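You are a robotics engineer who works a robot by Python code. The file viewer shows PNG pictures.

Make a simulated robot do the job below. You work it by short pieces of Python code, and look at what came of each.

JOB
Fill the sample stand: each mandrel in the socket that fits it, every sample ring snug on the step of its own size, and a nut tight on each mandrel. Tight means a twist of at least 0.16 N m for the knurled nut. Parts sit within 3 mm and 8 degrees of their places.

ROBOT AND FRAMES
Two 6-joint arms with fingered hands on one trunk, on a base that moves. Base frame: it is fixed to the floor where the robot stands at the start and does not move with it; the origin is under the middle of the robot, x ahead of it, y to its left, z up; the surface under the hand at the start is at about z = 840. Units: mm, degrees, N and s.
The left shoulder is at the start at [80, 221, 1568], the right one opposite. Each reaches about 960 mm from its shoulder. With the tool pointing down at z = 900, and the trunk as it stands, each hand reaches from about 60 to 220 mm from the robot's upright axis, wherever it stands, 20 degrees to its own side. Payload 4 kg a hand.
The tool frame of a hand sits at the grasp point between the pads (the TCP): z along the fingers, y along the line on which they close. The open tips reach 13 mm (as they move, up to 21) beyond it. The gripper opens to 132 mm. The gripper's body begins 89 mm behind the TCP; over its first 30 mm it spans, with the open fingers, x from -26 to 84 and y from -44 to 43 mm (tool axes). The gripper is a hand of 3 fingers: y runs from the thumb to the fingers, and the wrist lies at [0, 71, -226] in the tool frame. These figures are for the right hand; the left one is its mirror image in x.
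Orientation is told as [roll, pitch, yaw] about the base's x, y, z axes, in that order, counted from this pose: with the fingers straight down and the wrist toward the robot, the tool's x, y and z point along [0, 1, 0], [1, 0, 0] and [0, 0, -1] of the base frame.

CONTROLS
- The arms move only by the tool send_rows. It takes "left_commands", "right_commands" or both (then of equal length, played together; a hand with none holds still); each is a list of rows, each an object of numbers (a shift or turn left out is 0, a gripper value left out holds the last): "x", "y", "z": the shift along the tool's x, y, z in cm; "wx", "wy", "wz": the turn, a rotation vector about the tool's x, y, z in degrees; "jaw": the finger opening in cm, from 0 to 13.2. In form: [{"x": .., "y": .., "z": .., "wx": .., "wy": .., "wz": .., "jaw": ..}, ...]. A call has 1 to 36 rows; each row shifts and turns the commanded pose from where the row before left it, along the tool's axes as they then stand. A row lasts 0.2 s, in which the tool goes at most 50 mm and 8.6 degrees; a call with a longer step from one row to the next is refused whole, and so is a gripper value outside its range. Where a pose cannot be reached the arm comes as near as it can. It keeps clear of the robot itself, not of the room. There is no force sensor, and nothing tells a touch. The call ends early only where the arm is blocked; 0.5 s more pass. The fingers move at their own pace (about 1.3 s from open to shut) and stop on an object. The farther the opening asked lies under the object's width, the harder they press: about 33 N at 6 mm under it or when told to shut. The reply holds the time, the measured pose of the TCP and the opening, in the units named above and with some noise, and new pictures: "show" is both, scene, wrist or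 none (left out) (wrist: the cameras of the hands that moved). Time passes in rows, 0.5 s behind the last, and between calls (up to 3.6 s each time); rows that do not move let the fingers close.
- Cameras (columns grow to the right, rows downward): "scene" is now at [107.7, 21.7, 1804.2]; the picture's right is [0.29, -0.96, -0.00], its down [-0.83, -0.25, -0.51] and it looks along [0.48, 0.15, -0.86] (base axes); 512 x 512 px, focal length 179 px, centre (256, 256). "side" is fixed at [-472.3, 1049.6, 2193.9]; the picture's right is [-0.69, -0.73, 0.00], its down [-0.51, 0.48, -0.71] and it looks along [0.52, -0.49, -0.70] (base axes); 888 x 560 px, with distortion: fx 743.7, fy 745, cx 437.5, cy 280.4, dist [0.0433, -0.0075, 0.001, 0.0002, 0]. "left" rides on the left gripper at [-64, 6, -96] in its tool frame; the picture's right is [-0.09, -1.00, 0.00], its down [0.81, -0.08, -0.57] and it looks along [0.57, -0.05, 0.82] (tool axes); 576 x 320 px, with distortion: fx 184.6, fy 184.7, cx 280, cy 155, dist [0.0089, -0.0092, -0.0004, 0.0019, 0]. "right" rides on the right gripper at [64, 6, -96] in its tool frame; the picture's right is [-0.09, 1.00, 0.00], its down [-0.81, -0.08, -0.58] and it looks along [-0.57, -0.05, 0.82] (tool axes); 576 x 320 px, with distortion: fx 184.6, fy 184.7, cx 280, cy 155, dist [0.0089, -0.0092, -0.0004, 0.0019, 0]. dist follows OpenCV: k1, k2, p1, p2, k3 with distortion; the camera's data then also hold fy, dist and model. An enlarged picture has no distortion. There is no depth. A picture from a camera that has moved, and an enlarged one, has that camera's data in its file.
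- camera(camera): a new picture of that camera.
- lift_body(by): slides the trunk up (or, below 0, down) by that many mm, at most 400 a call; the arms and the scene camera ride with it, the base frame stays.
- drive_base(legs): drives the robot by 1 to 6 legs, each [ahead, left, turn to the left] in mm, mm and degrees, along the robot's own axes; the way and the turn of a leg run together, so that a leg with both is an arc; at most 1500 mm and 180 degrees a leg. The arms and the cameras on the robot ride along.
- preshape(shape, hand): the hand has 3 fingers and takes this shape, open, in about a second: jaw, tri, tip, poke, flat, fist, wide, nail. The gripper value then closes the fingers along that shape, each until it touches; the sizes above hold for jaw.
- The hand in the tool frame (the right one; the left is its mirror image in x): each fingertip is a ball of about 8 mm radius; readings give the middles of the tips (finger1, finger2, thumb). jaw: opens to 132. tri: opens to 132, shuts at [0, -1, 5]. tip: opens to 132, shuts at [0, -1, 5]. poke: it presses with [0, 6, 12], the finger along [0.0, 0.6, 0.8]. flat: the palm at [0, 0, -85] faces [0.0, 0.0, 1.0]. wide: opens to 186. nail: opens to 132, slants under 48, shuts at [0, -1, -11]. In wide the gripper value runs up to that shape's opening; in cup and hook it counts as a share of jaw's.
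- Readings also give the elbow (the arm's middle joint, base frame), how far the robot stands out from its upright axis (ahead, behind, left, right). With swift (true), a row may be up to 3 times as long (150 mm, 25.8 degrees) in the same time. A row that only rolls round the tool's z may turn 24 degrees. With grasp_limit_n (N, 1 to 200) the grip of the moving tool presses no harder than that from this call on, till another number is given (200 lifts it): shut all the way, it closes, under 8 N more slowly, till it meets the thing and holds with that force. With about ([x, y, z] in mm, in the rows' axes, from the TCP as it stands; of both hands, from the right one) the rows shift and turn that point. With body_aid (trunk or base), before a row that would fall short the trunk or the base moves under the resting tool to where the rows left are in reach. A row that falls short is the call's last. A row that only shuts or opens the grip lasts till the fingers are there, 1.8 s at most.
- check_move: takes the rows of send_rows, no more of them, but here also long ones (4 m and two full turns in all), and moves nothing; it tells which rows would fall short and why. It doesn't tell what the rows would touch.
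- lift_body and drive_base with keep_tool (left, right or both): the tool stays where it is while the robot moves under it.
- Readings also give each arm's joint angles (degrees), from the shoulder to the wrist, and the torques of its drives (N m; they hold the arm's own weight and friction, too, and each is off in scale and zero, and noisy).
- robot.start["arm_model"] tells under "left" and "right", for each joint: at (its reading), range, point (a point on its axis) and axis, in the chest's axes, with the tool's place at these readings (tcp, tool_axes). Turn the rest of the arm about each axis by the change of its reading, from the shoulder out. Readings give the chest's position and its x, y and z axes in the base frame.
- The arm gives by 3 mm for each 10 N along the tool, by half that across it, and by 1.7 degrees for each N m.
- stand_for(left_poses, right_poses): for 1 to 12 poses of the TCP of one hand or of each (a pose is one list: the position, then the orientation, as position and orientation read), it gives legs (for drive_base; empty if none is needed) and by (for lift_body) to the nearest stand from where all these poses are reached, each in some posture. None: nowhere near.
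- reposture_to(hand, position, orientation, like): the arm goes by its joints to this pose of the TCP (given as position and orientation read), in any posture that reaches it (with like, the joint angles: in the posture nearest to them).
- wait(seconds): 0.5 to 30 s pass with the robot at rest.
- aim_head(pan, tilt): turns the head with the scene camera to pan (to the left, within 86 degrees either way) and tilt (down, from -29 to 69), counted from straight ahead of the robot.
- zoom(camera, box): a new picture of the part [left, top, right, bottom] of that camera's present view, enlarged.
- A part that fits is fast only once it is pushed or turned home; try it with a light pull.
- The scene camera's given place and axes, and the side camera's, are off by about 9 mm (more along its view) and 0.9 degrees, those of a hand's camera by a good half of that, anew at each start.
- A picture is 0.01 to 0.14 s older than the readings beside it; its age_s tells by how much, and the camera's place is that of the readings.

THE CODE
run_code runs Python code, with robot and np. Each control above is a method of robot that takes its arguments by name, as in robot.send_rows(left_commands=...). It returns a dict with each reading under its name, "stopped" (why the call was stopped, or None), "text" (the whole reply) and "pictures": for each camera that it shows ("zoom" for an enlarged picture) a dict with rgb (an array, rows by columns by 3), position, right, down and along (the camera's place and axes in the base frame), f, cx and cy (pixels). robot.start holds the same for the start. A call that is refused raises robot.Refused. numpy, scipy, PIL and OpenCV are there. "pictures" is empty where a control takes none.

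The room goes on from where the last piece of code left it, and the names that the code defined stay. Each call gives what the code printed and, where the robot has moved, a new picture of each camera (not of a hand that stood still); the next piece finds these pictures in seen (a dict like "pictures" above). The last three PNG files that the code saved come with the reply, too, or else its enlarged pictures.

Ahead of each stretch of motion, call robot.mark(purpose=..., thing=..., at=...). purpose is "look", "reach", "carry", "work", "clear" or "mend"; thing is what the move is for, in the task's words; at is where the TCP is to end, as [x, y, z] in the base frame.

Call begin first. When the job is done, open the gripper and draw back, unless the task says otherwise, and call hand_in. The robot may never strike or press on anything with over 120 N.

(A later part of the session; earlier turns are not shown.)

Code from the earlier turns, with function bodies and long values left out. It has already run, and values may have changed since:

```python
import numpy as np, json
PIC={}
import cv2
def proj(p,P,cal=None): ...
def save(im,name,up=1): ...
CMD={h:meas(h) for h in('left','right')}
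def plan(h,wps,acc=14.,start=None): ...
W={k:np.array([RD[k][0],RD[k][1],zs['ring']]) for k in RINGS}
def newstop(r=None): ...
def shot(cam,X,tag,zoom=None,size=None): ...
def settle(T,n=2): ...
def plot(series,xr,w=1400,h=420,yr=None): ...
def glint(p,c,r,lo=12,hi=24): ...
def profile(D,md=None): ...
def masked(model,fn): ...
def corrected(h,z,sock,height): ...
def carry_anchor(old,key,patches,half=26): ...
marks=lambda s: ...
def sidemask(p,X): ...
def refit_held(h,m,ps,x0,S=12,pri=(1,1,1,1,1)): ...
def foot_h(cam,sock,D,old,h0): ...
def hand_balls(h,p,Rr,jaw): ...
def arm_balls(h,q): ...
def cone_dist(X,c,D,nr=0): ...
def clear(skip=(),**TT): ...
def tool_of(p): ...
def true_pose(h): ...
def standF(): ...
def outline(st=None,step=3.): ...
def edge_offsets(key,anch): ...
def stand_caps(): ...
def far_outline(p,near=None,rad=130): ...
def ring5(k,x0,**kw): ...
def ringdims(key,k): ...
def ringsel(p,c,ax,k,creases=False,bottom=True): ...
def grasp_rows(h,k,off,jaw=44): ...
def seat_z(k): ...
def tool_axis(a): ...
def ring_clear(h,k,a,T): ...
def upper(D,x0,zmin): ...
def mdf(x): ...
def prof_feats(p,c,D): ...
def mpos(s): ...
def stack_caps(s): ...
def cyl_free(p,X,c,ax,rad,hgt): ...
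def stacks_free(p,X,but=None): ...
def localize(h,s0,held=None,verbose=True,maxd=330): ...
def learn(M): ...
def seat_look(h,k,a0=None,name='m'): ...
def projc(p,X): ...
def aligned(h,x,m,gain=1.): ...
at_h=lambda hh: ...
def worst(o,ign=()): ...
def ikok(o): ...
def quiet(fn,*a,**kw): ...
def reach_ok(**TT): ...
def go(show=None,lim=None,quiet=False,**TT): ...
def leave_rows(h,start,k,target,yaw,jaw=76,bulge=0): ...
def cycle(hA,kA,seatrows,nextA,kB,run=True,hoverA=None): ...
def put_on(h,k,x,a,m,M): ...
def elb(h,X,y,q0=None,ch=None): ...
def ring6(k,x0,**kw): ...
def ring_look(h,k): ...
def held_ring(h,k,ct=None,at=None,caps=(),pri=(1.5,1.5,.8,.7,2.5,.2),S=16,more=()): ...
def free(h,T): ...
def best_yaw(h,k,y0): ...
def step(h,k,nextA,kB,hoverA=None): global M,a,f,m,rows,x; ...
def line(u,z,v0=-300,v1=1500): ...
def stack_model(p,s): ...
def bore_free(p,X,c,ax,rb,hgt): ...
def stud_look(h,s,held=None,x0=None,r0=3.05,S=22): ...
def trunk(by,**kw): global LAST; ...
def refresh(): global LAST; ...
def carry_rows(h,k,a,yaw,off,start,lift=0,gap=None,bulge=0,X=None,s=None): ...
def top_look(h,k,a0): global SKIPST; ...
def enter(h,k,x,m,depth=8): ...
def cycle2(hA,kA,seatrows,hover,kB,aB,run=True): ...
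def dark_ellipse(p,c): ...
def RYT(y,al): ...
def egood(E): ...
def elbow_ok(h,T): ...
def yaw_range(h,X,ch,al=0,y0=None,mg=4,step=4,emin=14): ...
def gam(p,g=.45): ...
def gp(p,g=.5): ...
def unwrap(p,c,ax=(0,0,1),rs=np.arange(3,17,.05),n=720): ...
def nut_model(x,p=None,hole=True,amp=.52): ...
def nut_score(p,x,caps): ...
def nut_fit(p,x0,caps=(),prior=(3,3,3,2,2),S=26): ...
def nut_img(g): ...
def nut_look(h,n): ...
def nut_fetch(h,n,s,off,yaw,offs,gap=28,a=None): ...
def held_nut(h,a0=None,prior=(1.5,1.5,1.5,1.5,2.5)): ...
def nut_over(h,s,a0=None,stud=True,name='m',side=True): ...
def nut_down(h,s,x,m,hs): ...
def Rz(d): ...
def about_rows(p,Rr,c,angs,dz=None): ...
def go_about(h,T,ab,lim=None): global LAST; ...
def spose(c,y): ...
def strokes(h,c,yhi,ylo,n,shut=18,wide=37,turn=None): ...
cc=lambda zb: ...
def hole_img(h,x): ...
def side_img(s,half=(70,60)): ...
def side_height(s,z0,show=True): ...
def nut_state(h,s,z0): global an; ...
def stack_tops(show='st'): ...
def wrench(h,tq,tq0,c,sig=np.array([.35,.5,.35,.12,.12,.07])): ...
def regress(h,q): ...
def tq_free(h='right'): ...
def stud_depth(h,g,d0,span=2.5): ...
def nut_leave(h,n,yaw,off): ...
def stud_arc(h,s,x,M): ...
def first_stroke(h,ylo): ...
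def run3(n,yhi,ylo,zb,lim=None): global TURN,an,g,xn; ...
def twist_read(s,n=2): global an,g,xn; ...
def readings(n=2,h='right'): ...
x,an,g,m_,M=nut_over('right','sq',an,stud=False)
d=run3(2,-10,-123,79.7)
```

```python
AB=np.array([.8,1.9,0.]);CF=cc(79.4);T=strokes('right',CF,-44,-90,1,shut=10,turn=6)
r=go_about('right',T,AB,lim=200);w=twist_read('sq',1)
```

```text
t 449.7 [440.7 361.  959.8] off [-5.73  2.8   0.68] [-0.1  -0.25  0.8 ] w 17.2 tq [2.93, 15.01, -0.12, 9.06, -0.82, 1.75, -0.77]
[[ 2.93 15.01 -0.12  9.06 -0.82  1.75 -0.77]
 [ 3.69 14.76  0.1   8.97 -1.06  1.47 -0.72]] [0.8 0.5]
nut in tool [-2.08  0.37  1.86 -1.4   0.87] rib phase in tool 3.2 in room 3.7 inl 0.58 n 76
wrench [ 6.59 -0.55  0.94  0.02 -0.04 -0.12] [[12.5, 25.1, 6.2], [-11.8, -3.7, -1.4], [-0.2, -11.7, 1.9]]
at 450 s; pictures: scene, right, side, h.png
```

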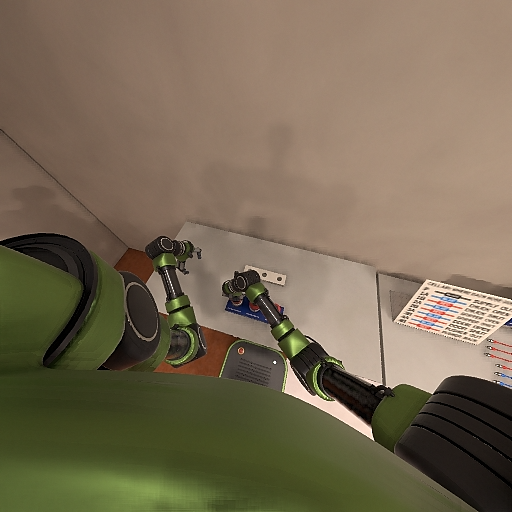

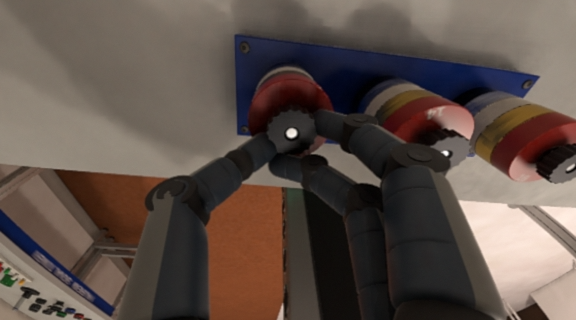

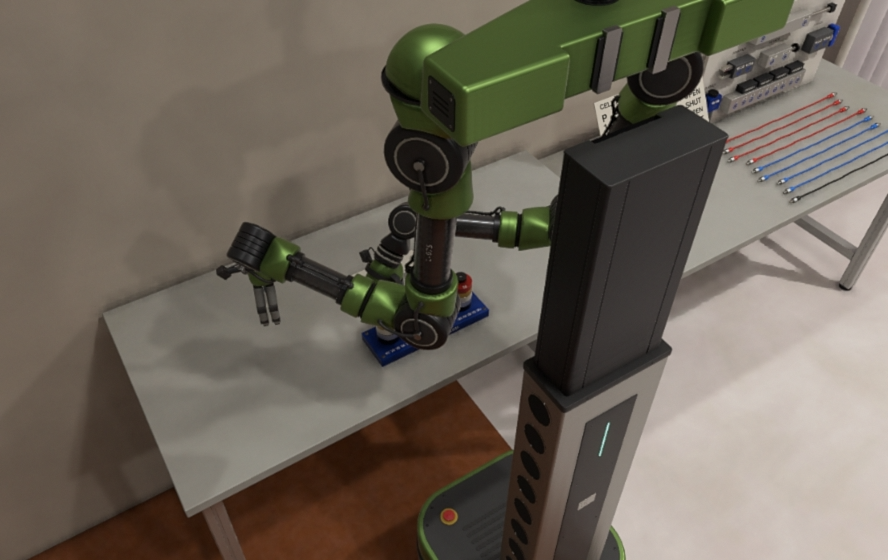

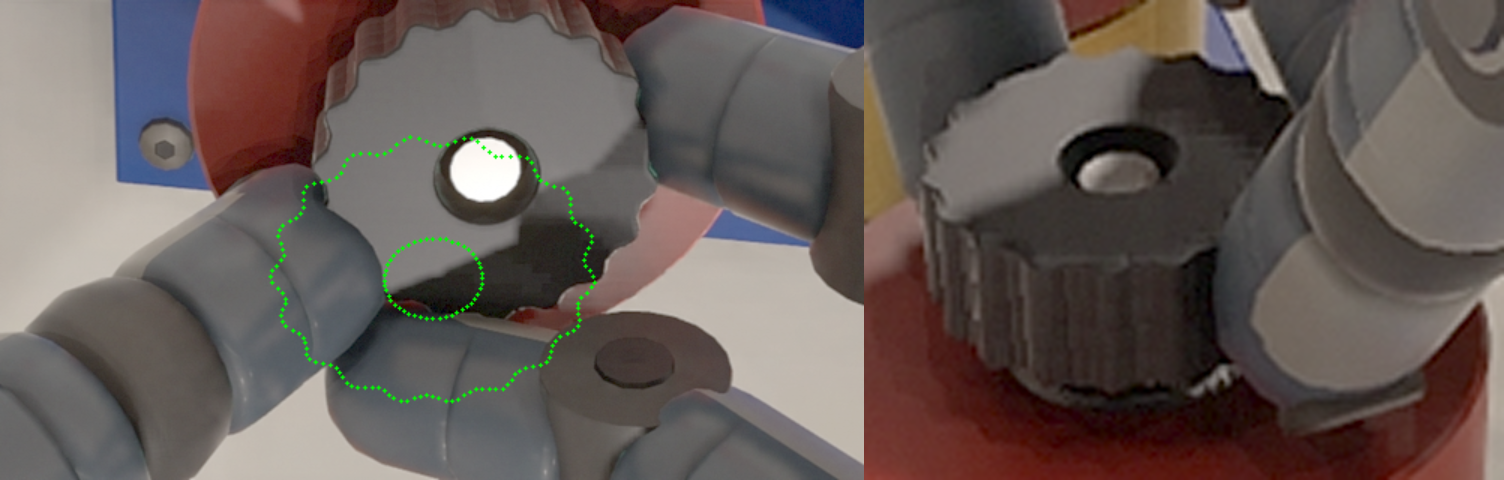

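```python
st=stack_tops()
xn,an,g=held_nut('right',np.r_[10.5,4.5,0,3,0],prior=(3,3,2,3,3));save(nut_img(g),'nut');print(xn-np.r_[W['sq'],0,0,0])
```

```text
{'tr': array([ 1.15, -1.58]), 'hx': array([ 1.69, -1.02]), 'sq': array([-3.59,  1.01])}
nut in tool [8.28 5.84 1.68 2.27 1.07] rib phase in tool 0.9 in room 1.3 inl 0.73 n 186
[ 3.72 -2.39 95.84  2.41 -1.02  1.33]
at 450 s; pictures: st.png, nut.png
```

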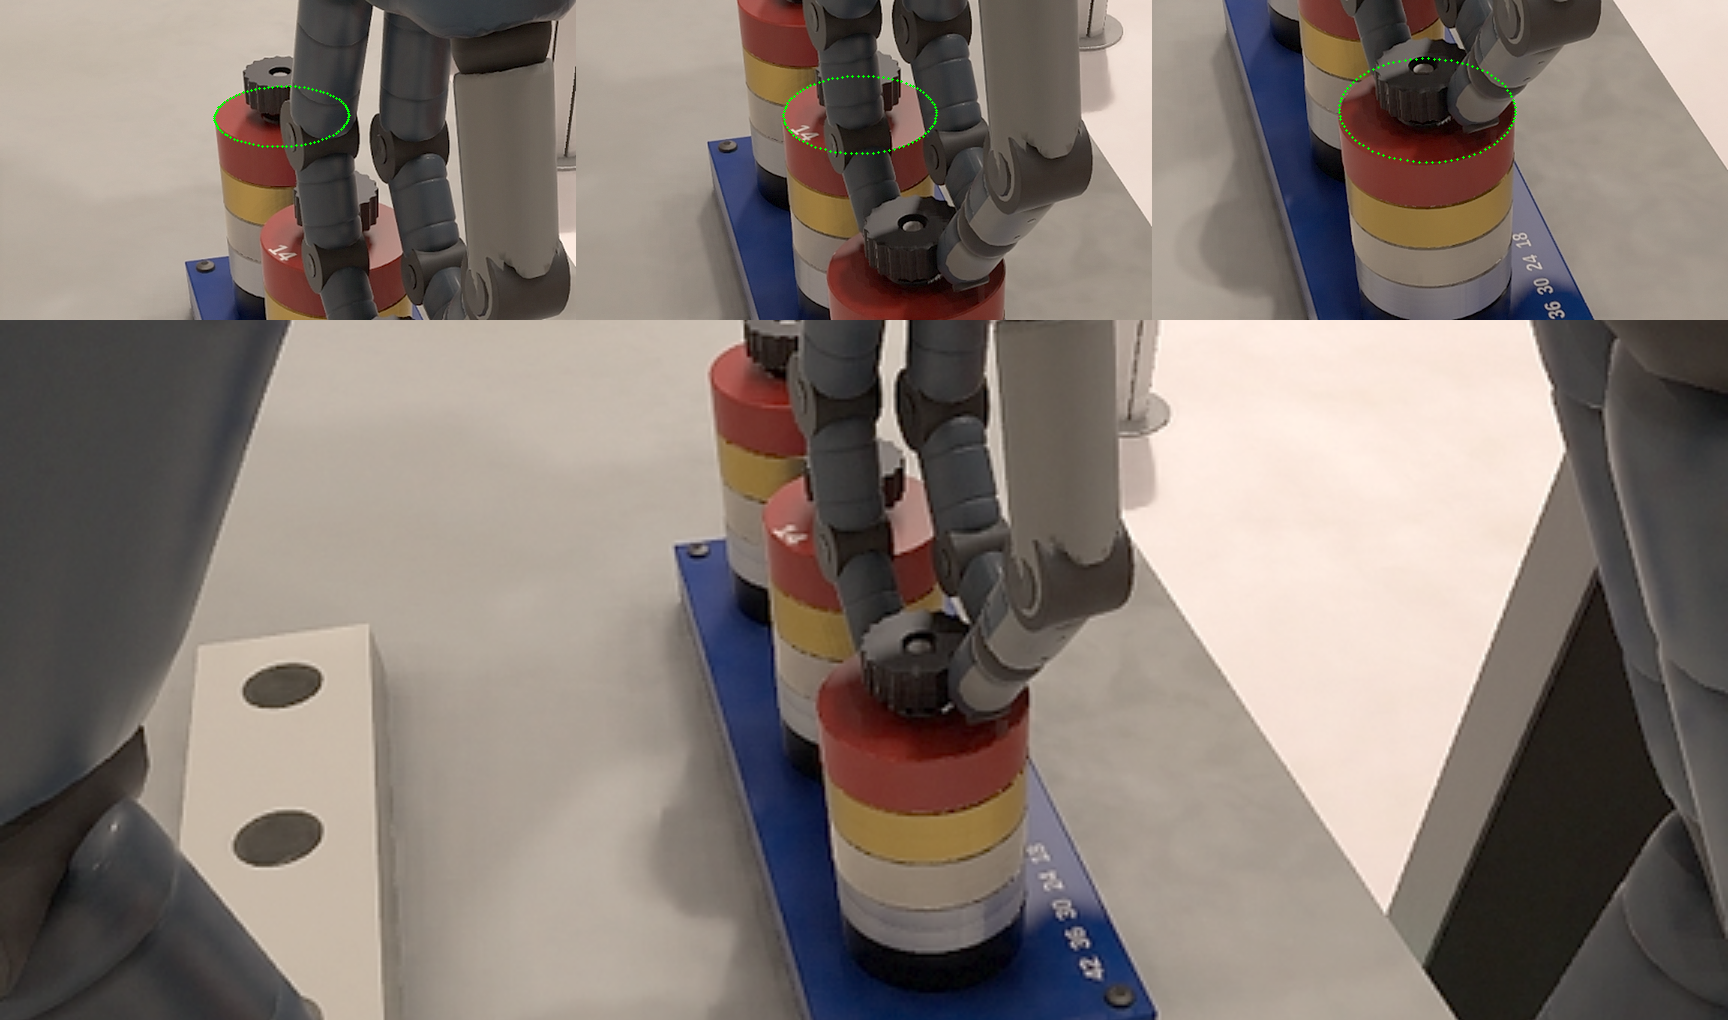

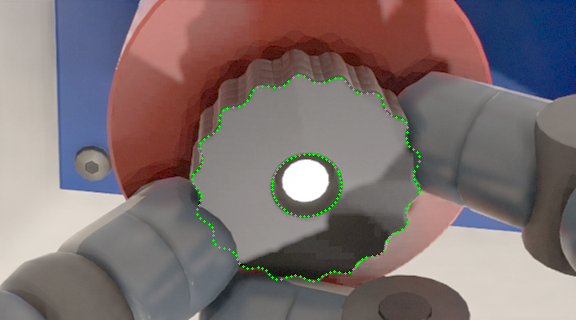

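```python
p,Rr=CMD['right'];robot.mark(purpose='mend',thing='third knurled nut',at=p.tolist())
r=go_about('right',[(p,Rr,39)],AB)
x,an,g,m_,M=nut_over('right','sq',np.array([.3,1.9,1.,-1,.3]),stud=False);d=stud_depth('right',g,1.5,1.);print(wrench('right',r['right_joint torques'],tq_free(),W['sq']+[0,0,92])[0])
```

```text
t 452.5 [443.  357.7 960.1] off [-3.43 -0.5   0.98] [ 0.2  -0.35  0.6 ] w 39.2 tq [0.16, 11.16, -0.22, 7.19, 0.08, 0.29, -0.19]
nut in tool [ 0.04  1.05  0.89 -0.31  0.16] rib phase in tool 0.6 in room 1.2 inl 0.69 n 192
localize right [ 0.19 -1.02 -1.31  0.01  0.05  0.01] sd [0.17 0.15 0.17] {'sq': [0.1, 0.53], 'hx': [-0.13, -0.51], 'tr': [0.58, -0.15]} [('sq', 61, 0.03), ('hx', 47, 0.04), ('tr', 106, 0.12), ('E', 29, 0.21)]
nut underside from stud axis [-0.46 -0.31 80.19] lean [-0.27 -0.35]
stud end below nut top 2.55 side -0.50 r 2.88 score 31
[-0.39  0.46 -0.58 -0.05 -0.08  0.03]
at 453 s; pictures: scene, right, side, m.png
```

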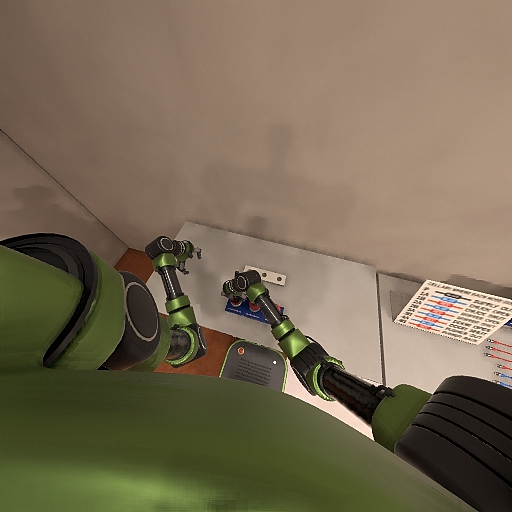

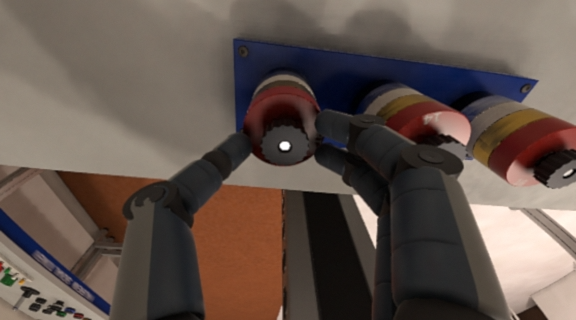

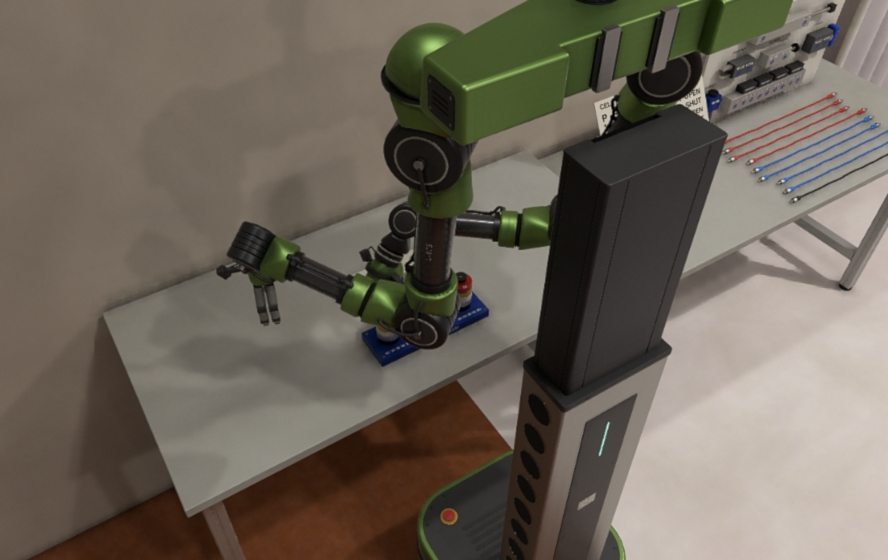

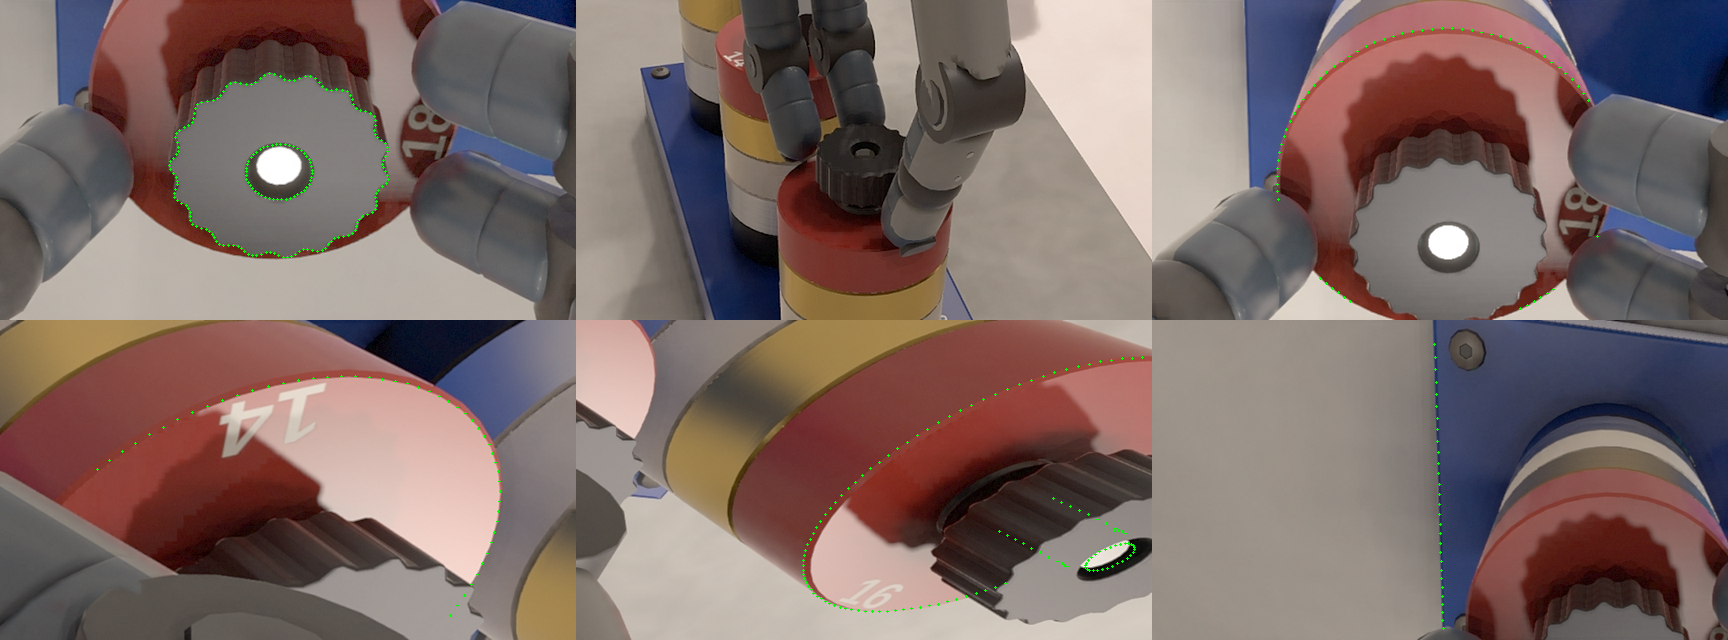

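```python
p,Rr=CMD['right'];CF=p+Rr@AB+Rr@np.array([an[0]+.4,an[1]-2.,.4]);ph0=g['x'][5]
T=[spose(CF,-90),spose(CF,-90)[:2]+(10,)]+[spose(CF,y) for y in(-94.5,-99,-103)]
robot.mark(purpose='work',thing='third knurled nut',at=T[-1][0].tolist())
r=go_about('right',T,AB,lim=200);an[:2]=[0,2];w=twist_read('sq',2);print(ph0)
```

```text
t 454.5 [442.8 360.1 958. ] off [-4.52  0.82 -0.71] [ 0.77 -0.21  0.8 ] w 26.4 tq [0.43, 9.22, 0.22, 7.14, -0.18, -0.21, 0.25]
[[ 0.43  9.22  0.22  7.14 -0.18 -0.21  0.25]
 [ 0.86 10.08 -0.11  6.59 -0.14 -0.26  0.14]
 [ 1.09 10.17 -0.01  6.53 -0.07 -0.19  0.17]] [0.8 0.8 0.8]
nut in tool [-0.81  3.35  0.23 -0.29 -0.17] rib phase in tool 10.6 in room 18.2 inl 0.77 n 190
wrench [-2.37 -2.55  1.15 -0.08 -0.02 -0.22] [[11.3, 18.6, 4.4], [-11.9, 19.4, 5.3], [-0.6, -22.0, 4.6]]
1.189395945082861
at 456 s; pictures: scene, right, side, h.png
```

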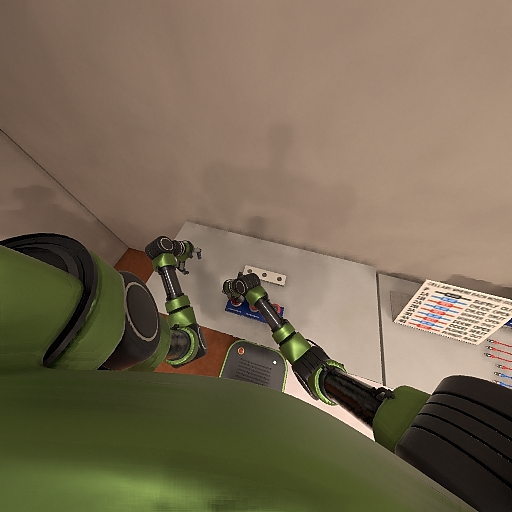

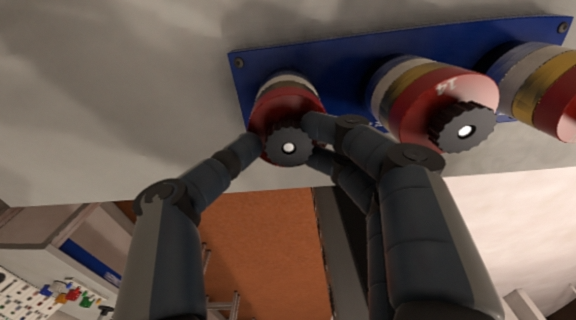

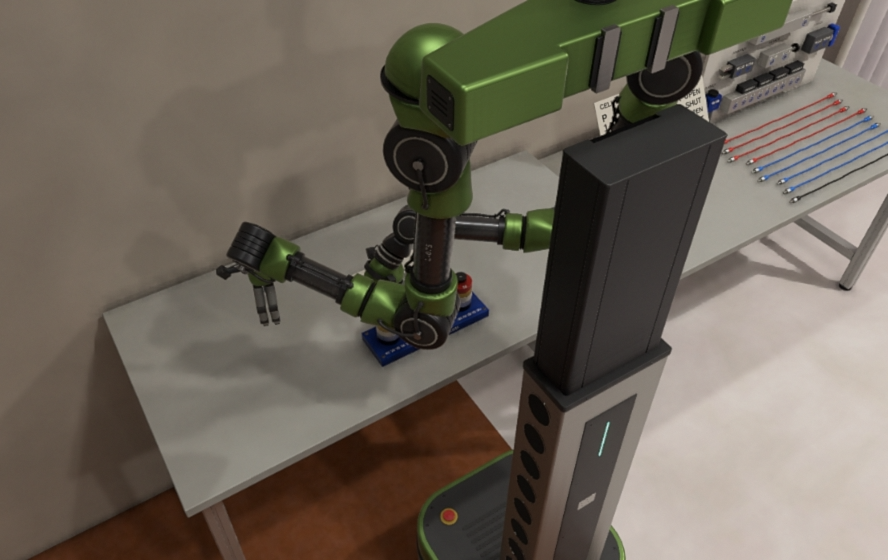

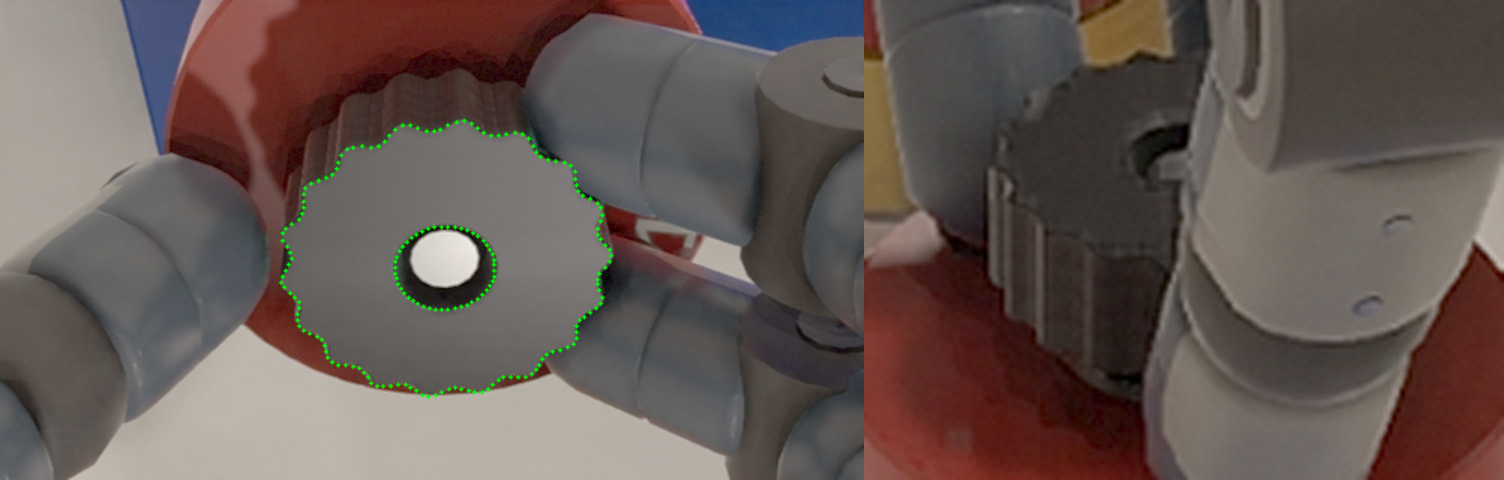

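```python
p,Rr=CMD['right'];CF=CF+[0,0,1.4];ph0=g['x'][5]
robot.mark(purpose='mend',thing='third knurled nut',at=spose(CF,-103)[0].tolist())
r=go_about('right',[(p,Rr,35),spose(CF,-103),spose(CF,-103)[:2]+(10,)],AB,lim=200);print(r['right_fingertips'])
xn,an,g=held_nut('right',np.r_[-.4,2.,1.3,-.5,.3]);save(nut_img(g),'nut');TQG=np.array(r['right_joint torques']);print(wrench('right',TQG,tq_free(),W['sq']+[0,0,92])[0])
```

```text
t 457.9 [443.1 359.9 959.9] off [-4.22  0.62 -0.21] [ 0.17 -0.18  0.4 ] w 26.4 tq [1.63, 12.49, -0.17, 8.08, -0.1, 0.7, -0.26]
[[11.6, 19.9, 4.7], [-11.4, 16.5, 3.8], [0.4, -18.7, 2.8]]
nut in tool [ 0.82  2.68  0.94 -0.1   0.63] rib phase in tool 11.2 in room 18.7 inl 0.82 n 180
[ 1.43 -0.54  1.55  0.05  0.04 -0.03]
at 458 s; pictures: scene, side, nut.png
```

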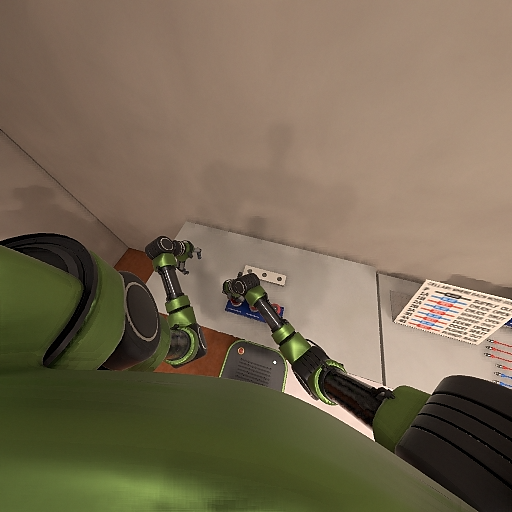

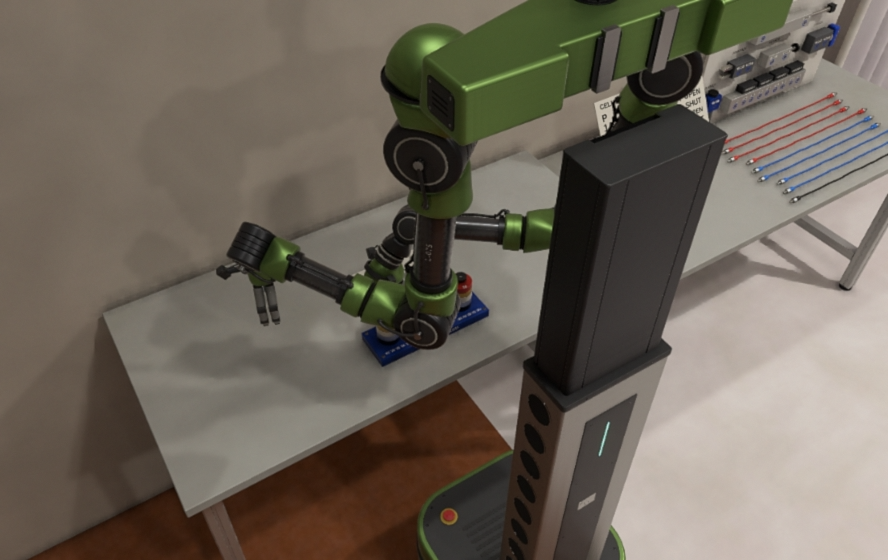

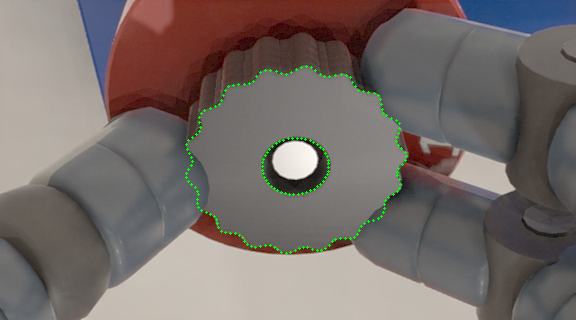

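```python
T=[spose(CF,y) for y in(-107,-111,-114)];ph0=g['x'][5]
robot.mark(purpose='work',thing='third knurled nut',at=T[-1][0].tolist())
r=go_about('right',T,AB);w=twist_read('sq',2);print(ph0)
```

```text
t 459.2 [443.7 360.3 959.1] off [-4.01  0.99 -1.01] [-0.27 -0.33  0.8 ] w 25.7 tq [0.14, 11.59, -0.44, 8.32, 0.36, 0.4, 0.09]
[[ 0.14 11.59 -0.44  8.32  0.36  0.4   0.09]
 [ 0.02 11.76 -0.28  7.85  0.26  0.37  0.12]
 [ 0.   11.39 -0.05  8.31  0.35  0.34  0.1 ]] [0.8 0.8 0.8]
nut in tool [ 0.41  2.47  0.83 -0.16  0.49] rib phase in tool 1.9 in room 18.7 inl 0.73 n 177
wrench [-2.02  0.17  2.81 -0.02 -0.01 -0.11] [[12.7, 18.8, 4.0], [-12.3, 17.8, 3.5], [0.4, -18.7, 2.8]]
18.71115232278694
at 460 s; pictures: scene, right, side, h.png
```

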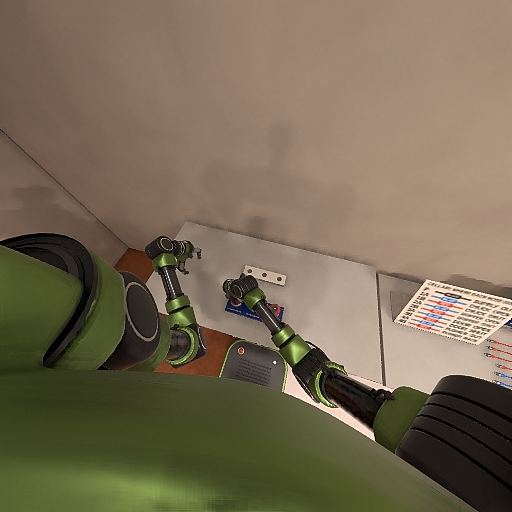

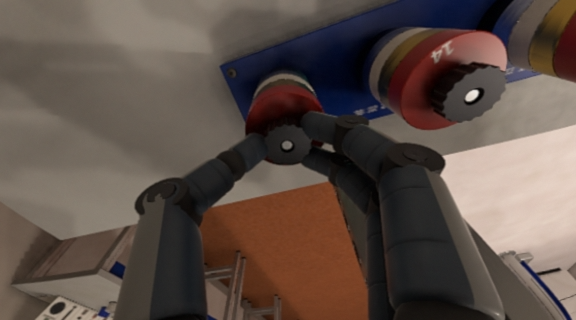

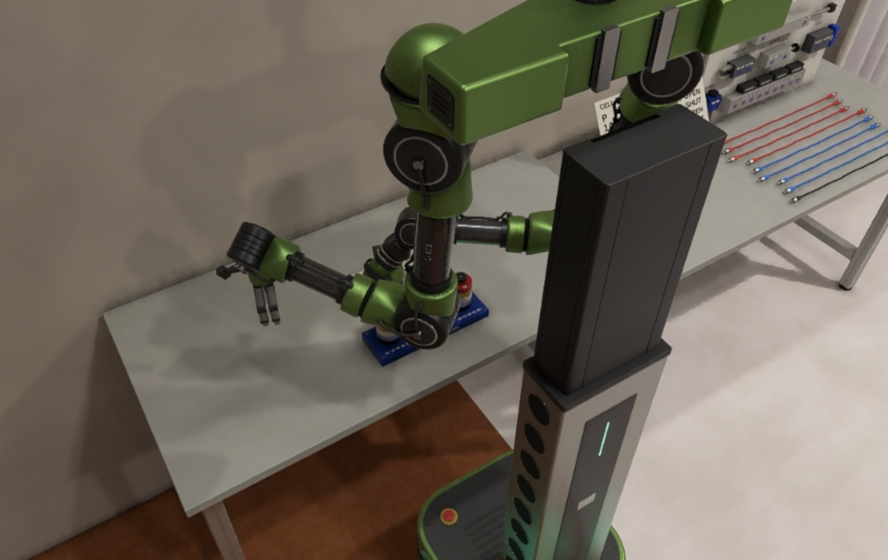

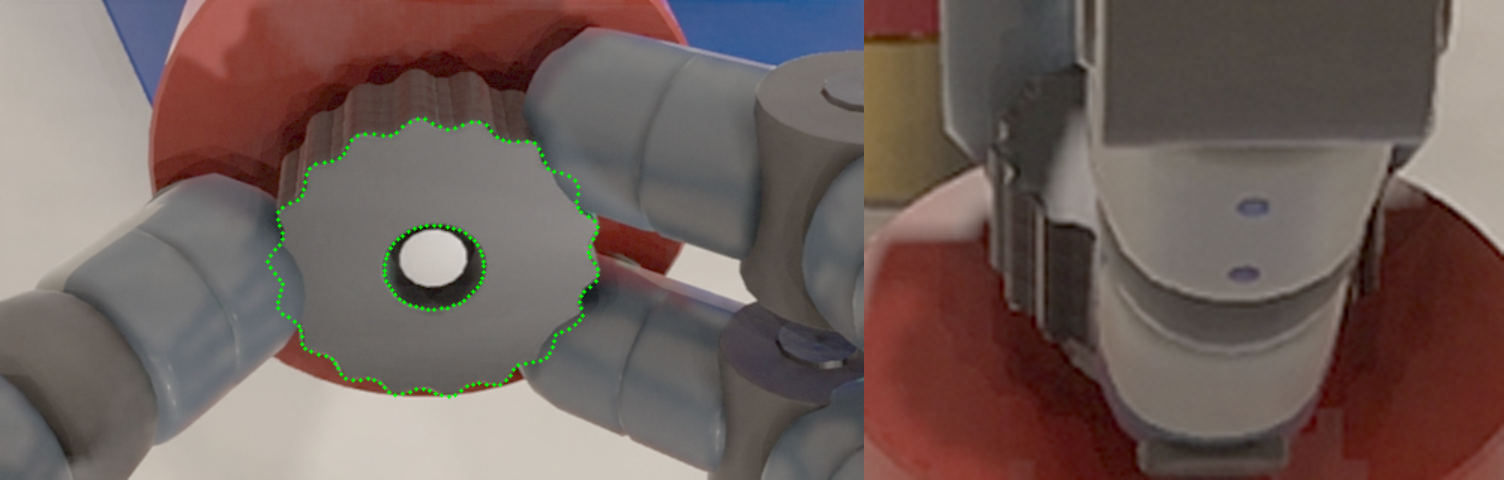

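```python
T=[spose(CF,y) for y in(-118.5,-123)];ph0=g['x'][5]
r=go_about('right',T,AB);w=twist_read('sq',2);print(ph0,tq_free())
```

```text
t 461.2 [445.1 359.2 959.4] off [-2.93 -0.08 -0.71] [ 0.   -0.45  1.  ] w 25.5 tq [-1.68, 12.09, -0.01, 7.51, 0.56, 0.61, 0.47]
[[-1.68 12.09 -0.01  7.51  0.56  0.61  0.47]
 [-1.08 11.22  0.12  8.1   0.55  0.77  0.46]
 [-0.99 12.14 -0.36  8.24  0.59  0.71  0.41]] [1. 1. 1.]
nut in tool [-0.06  2.21  1.09 -0.18  0.67] rib phase in tool 10.8 in room 18.8 inl 0.77 n 180
wrench [-2.69  3.13  1.27 -0.11 -0.07 -0.38] [[12.6, 18.3, 4.7], [-12.3, 17.8, 3.5], [0.4, -18.7, 2.8]]
18.718197502588854 [ 0.75 10.89  0.    7.43 -0.15  0.57 -0.16]
at 462 s; pictures: scene, right, side, h.png
```

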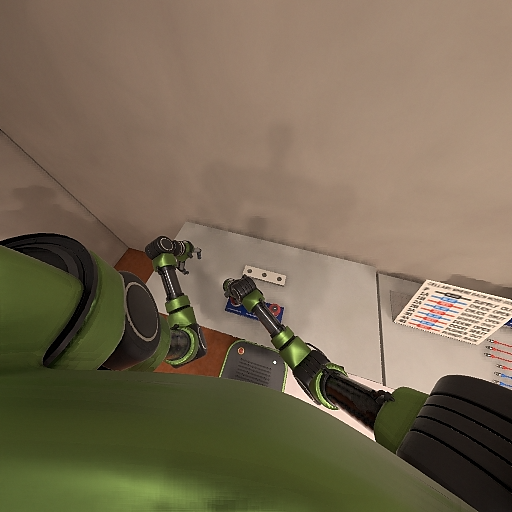

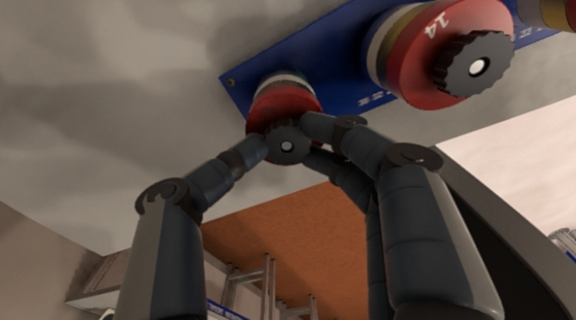

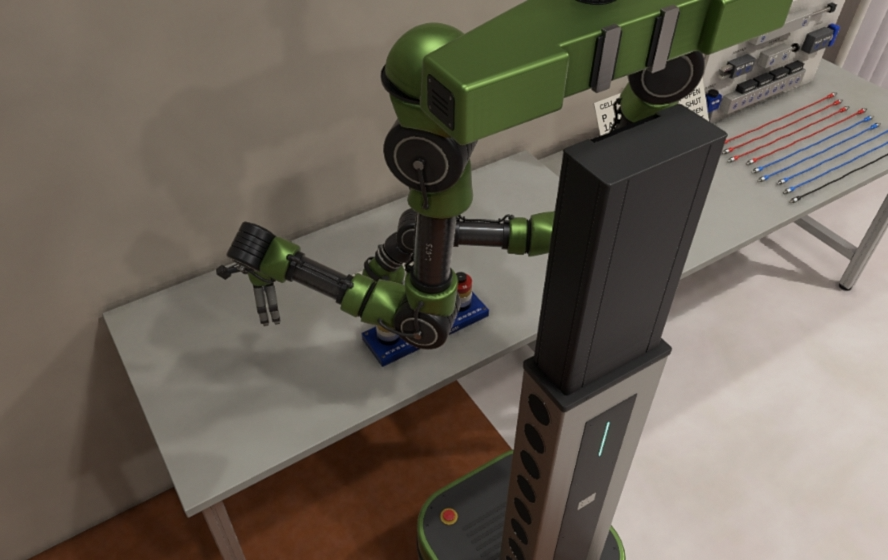

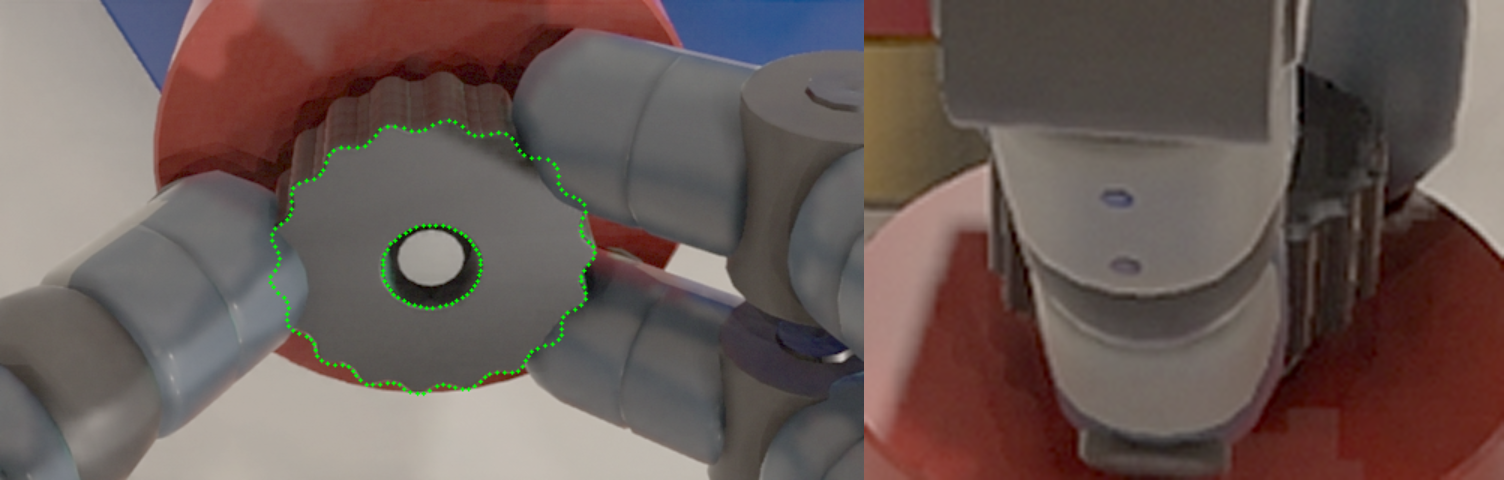

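```python
p,Rr=CMD['right'];END=np.array([500,30,1040.])
T=[(p,Rr,56)]+settle(plan('right',[dict(p=np.r_[p[:2],1010],v=35,b=20),dict(p=END,yaw=-140,tilt=(0,0),jaw=90)]),1)
o=clear([('right','sq')],right=T);assert worst(o,[])>10 and ikok(o) and free('right',T)
robot.mark(purpose='clear',thing='sample stand',at=END.tolist())
r=go(right=T);newstop();st=stack_tops()
ims=[]
for s in('sq','hx','tr'):
    ims.append(gam(PIC[shot('right',W[s]+[0,0,48],'fin'+s,size=(34,52))],.75)[::-1,::-1])
save(np.hstack(ims),'fin')
```

```text
14 rows {'right ik': (np.float64(0.0), np.float64(8.2)), 'r-hx': (30.9, 0), 'r-tr': (58.4, 6)}
t 467.1 right [ 497.2   30.8 1040.3] off [-2.8  0.8  0.3] [-0.17 -0.27  0.2 ] w 87.9
{'tr': array([1.34, 0.91]), 'hx': array([1.36, 0.39]), 'sq': array([0.59, 1.25])}
at 467 s; pictures: scene, right, side, st.png, fin.png
```

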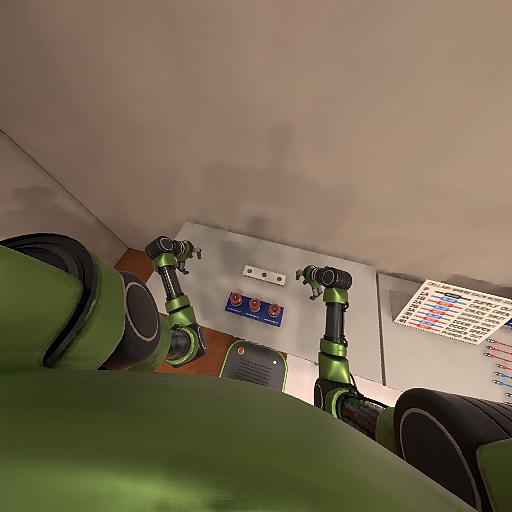

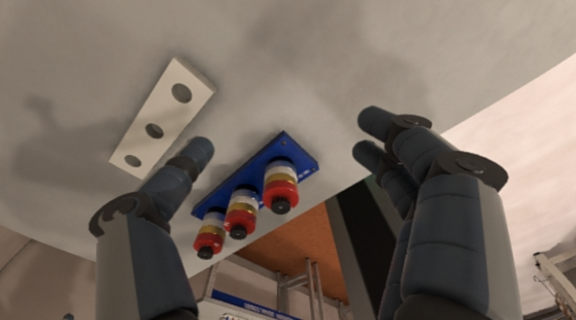

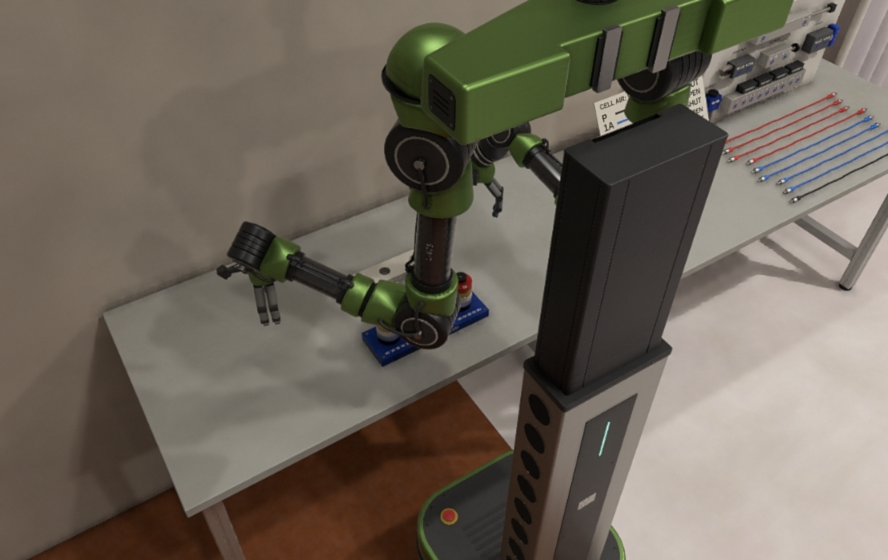

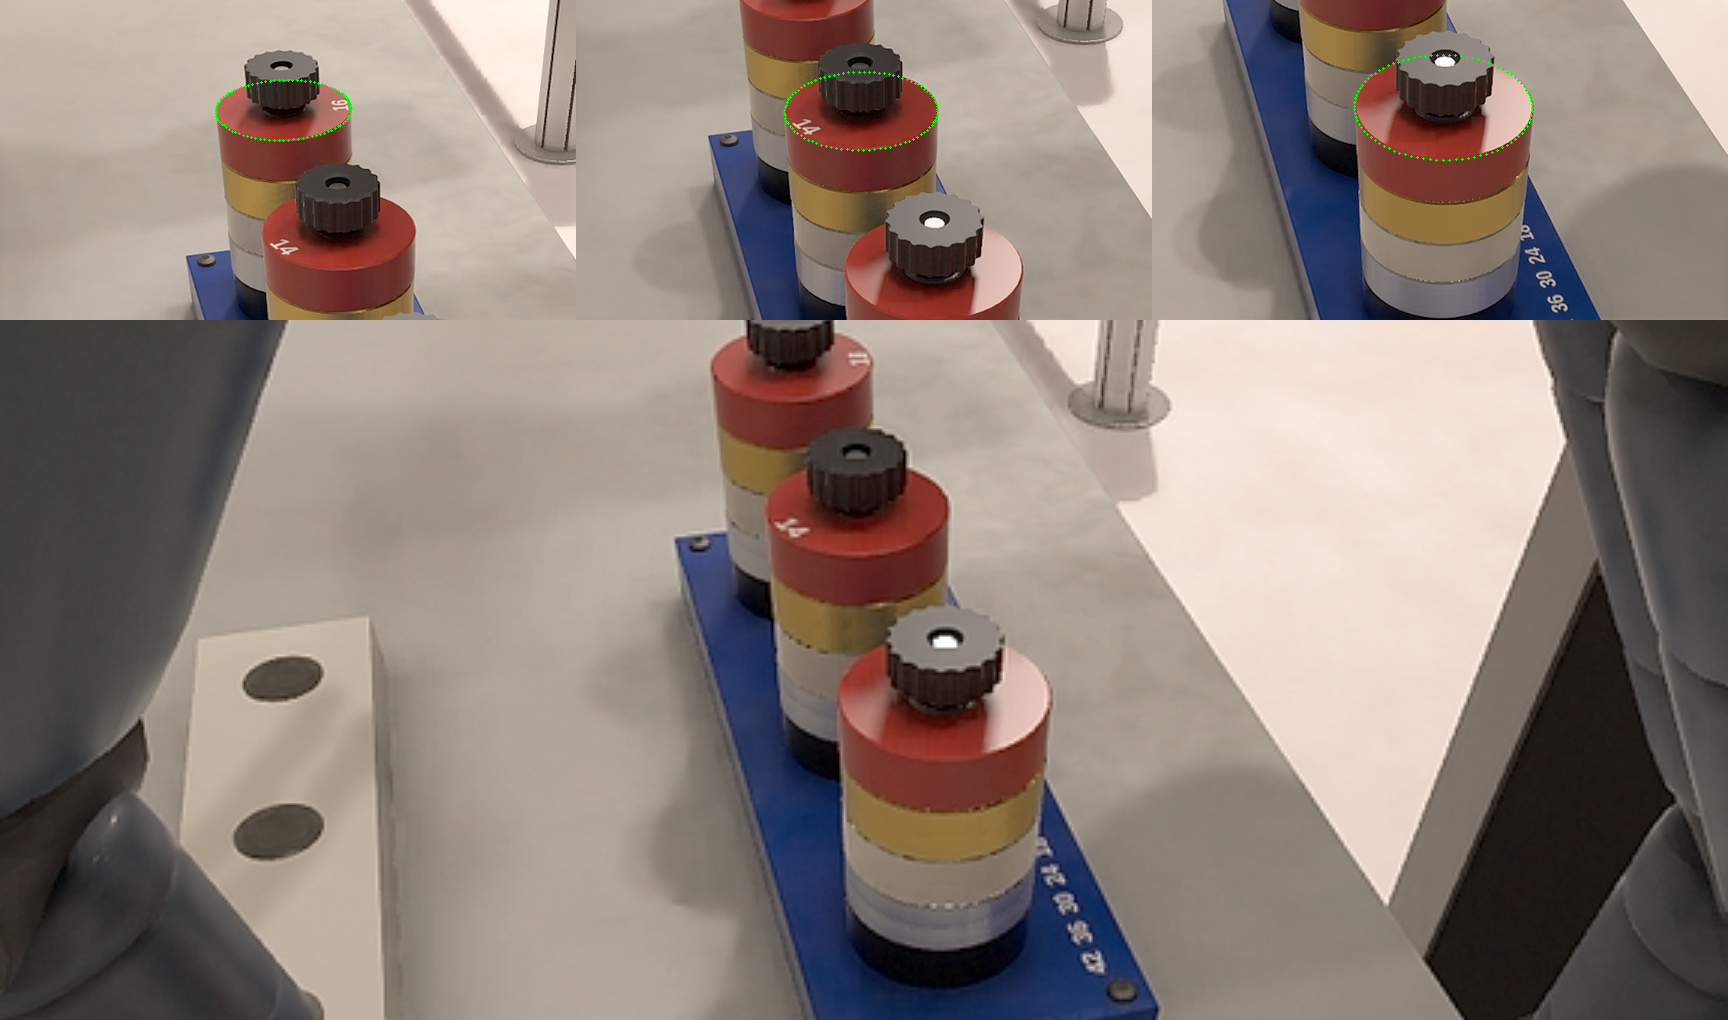

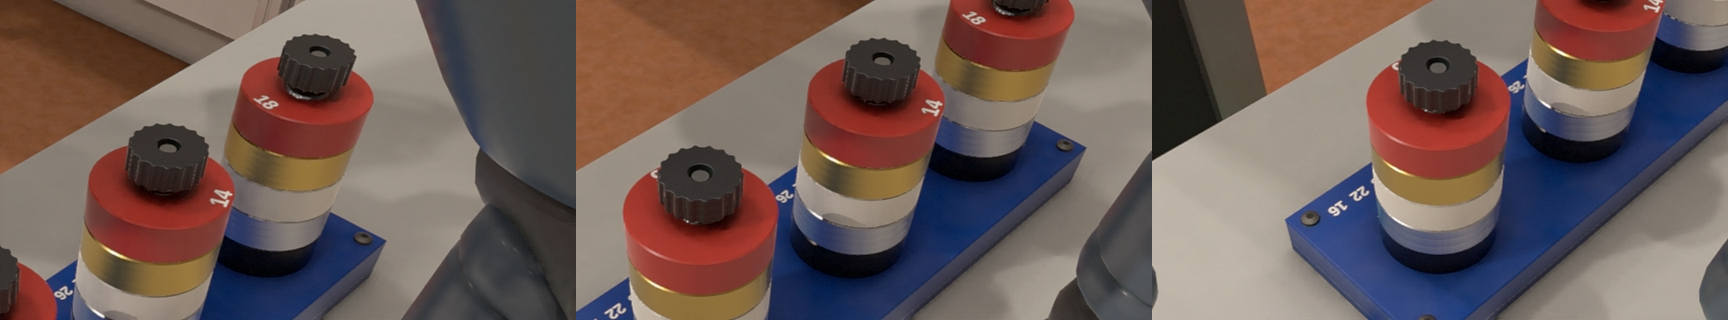

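```python
M,L=localize('right','hx',maxd=520)
for s in('tr','hx','sq'):
    k=shot('right',W[s]+[0,0,92],'fn'+s,zoom=6);kl=shot('left',W[s]+[0,0,92],'fl'+s,zoom=6)
    pr=gp(PIC[k]);g=nut_fit(PIC[k],np.r_[mpos(s)+[0,0,95],0,0],(),prior=(1,1,2,2,2),S=12)
    print(s,'nut top from socket',(g['x'][:3]-W[s]).round(2),'lean',g['x'][3:5].round(1),'inl',g['inl'].round(2))
ims=[]
for s in('tr','hx','sq'):
    col=[]
    for cam in('left','right'):
        for zc in(84,6):
            q=PIC[shot(cam,W[s]+[0,0,zc],'z',zoom=6)];c=proj(q,(W[s]+[0,0,zc])[None])[0].astype(int);im=np.pad(gam(q,.6),((100,100),(100,100),(0,0)))
            col.append(cv2.resize(im[c[1]+100-65:c[1]+100+65,c[0]+100-95:c[0]+100+95][::-1,::-1],None,fx=2.25,fy=2.25,interpolation=cv2.INTER_CUBIC))
    ims.append(np.hstack(col))
save(np.vstack(ims),'fin')
```

```text
localize right [ 0.62 -0.63 -0.16  0.02 -0.04 -0.  ] sd [0.29 0.33 0.34] {'sq': [-0.04, 0.31], 'hx': [0.32, -0.17], 'tr': [0.27, -0.08]} [('sq', 66, 0.12), ('hx', 137, 0.22), ('tr', 134, 0.14), ('E', 30, 0.08)]
tr nut top from socket [-0.11  0.06 94.91] lean [-0.3  0. ] inl 0.83
hx nut top from socket [ 0.14  0.13 94.99] lean [-0.3  0.1] inl 0.84
sq nut top from socket [ 0.27  0.05 94.99] lean [-0.3 -0. ] inl 0.86
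at 467 s; pictures: fin.png
```

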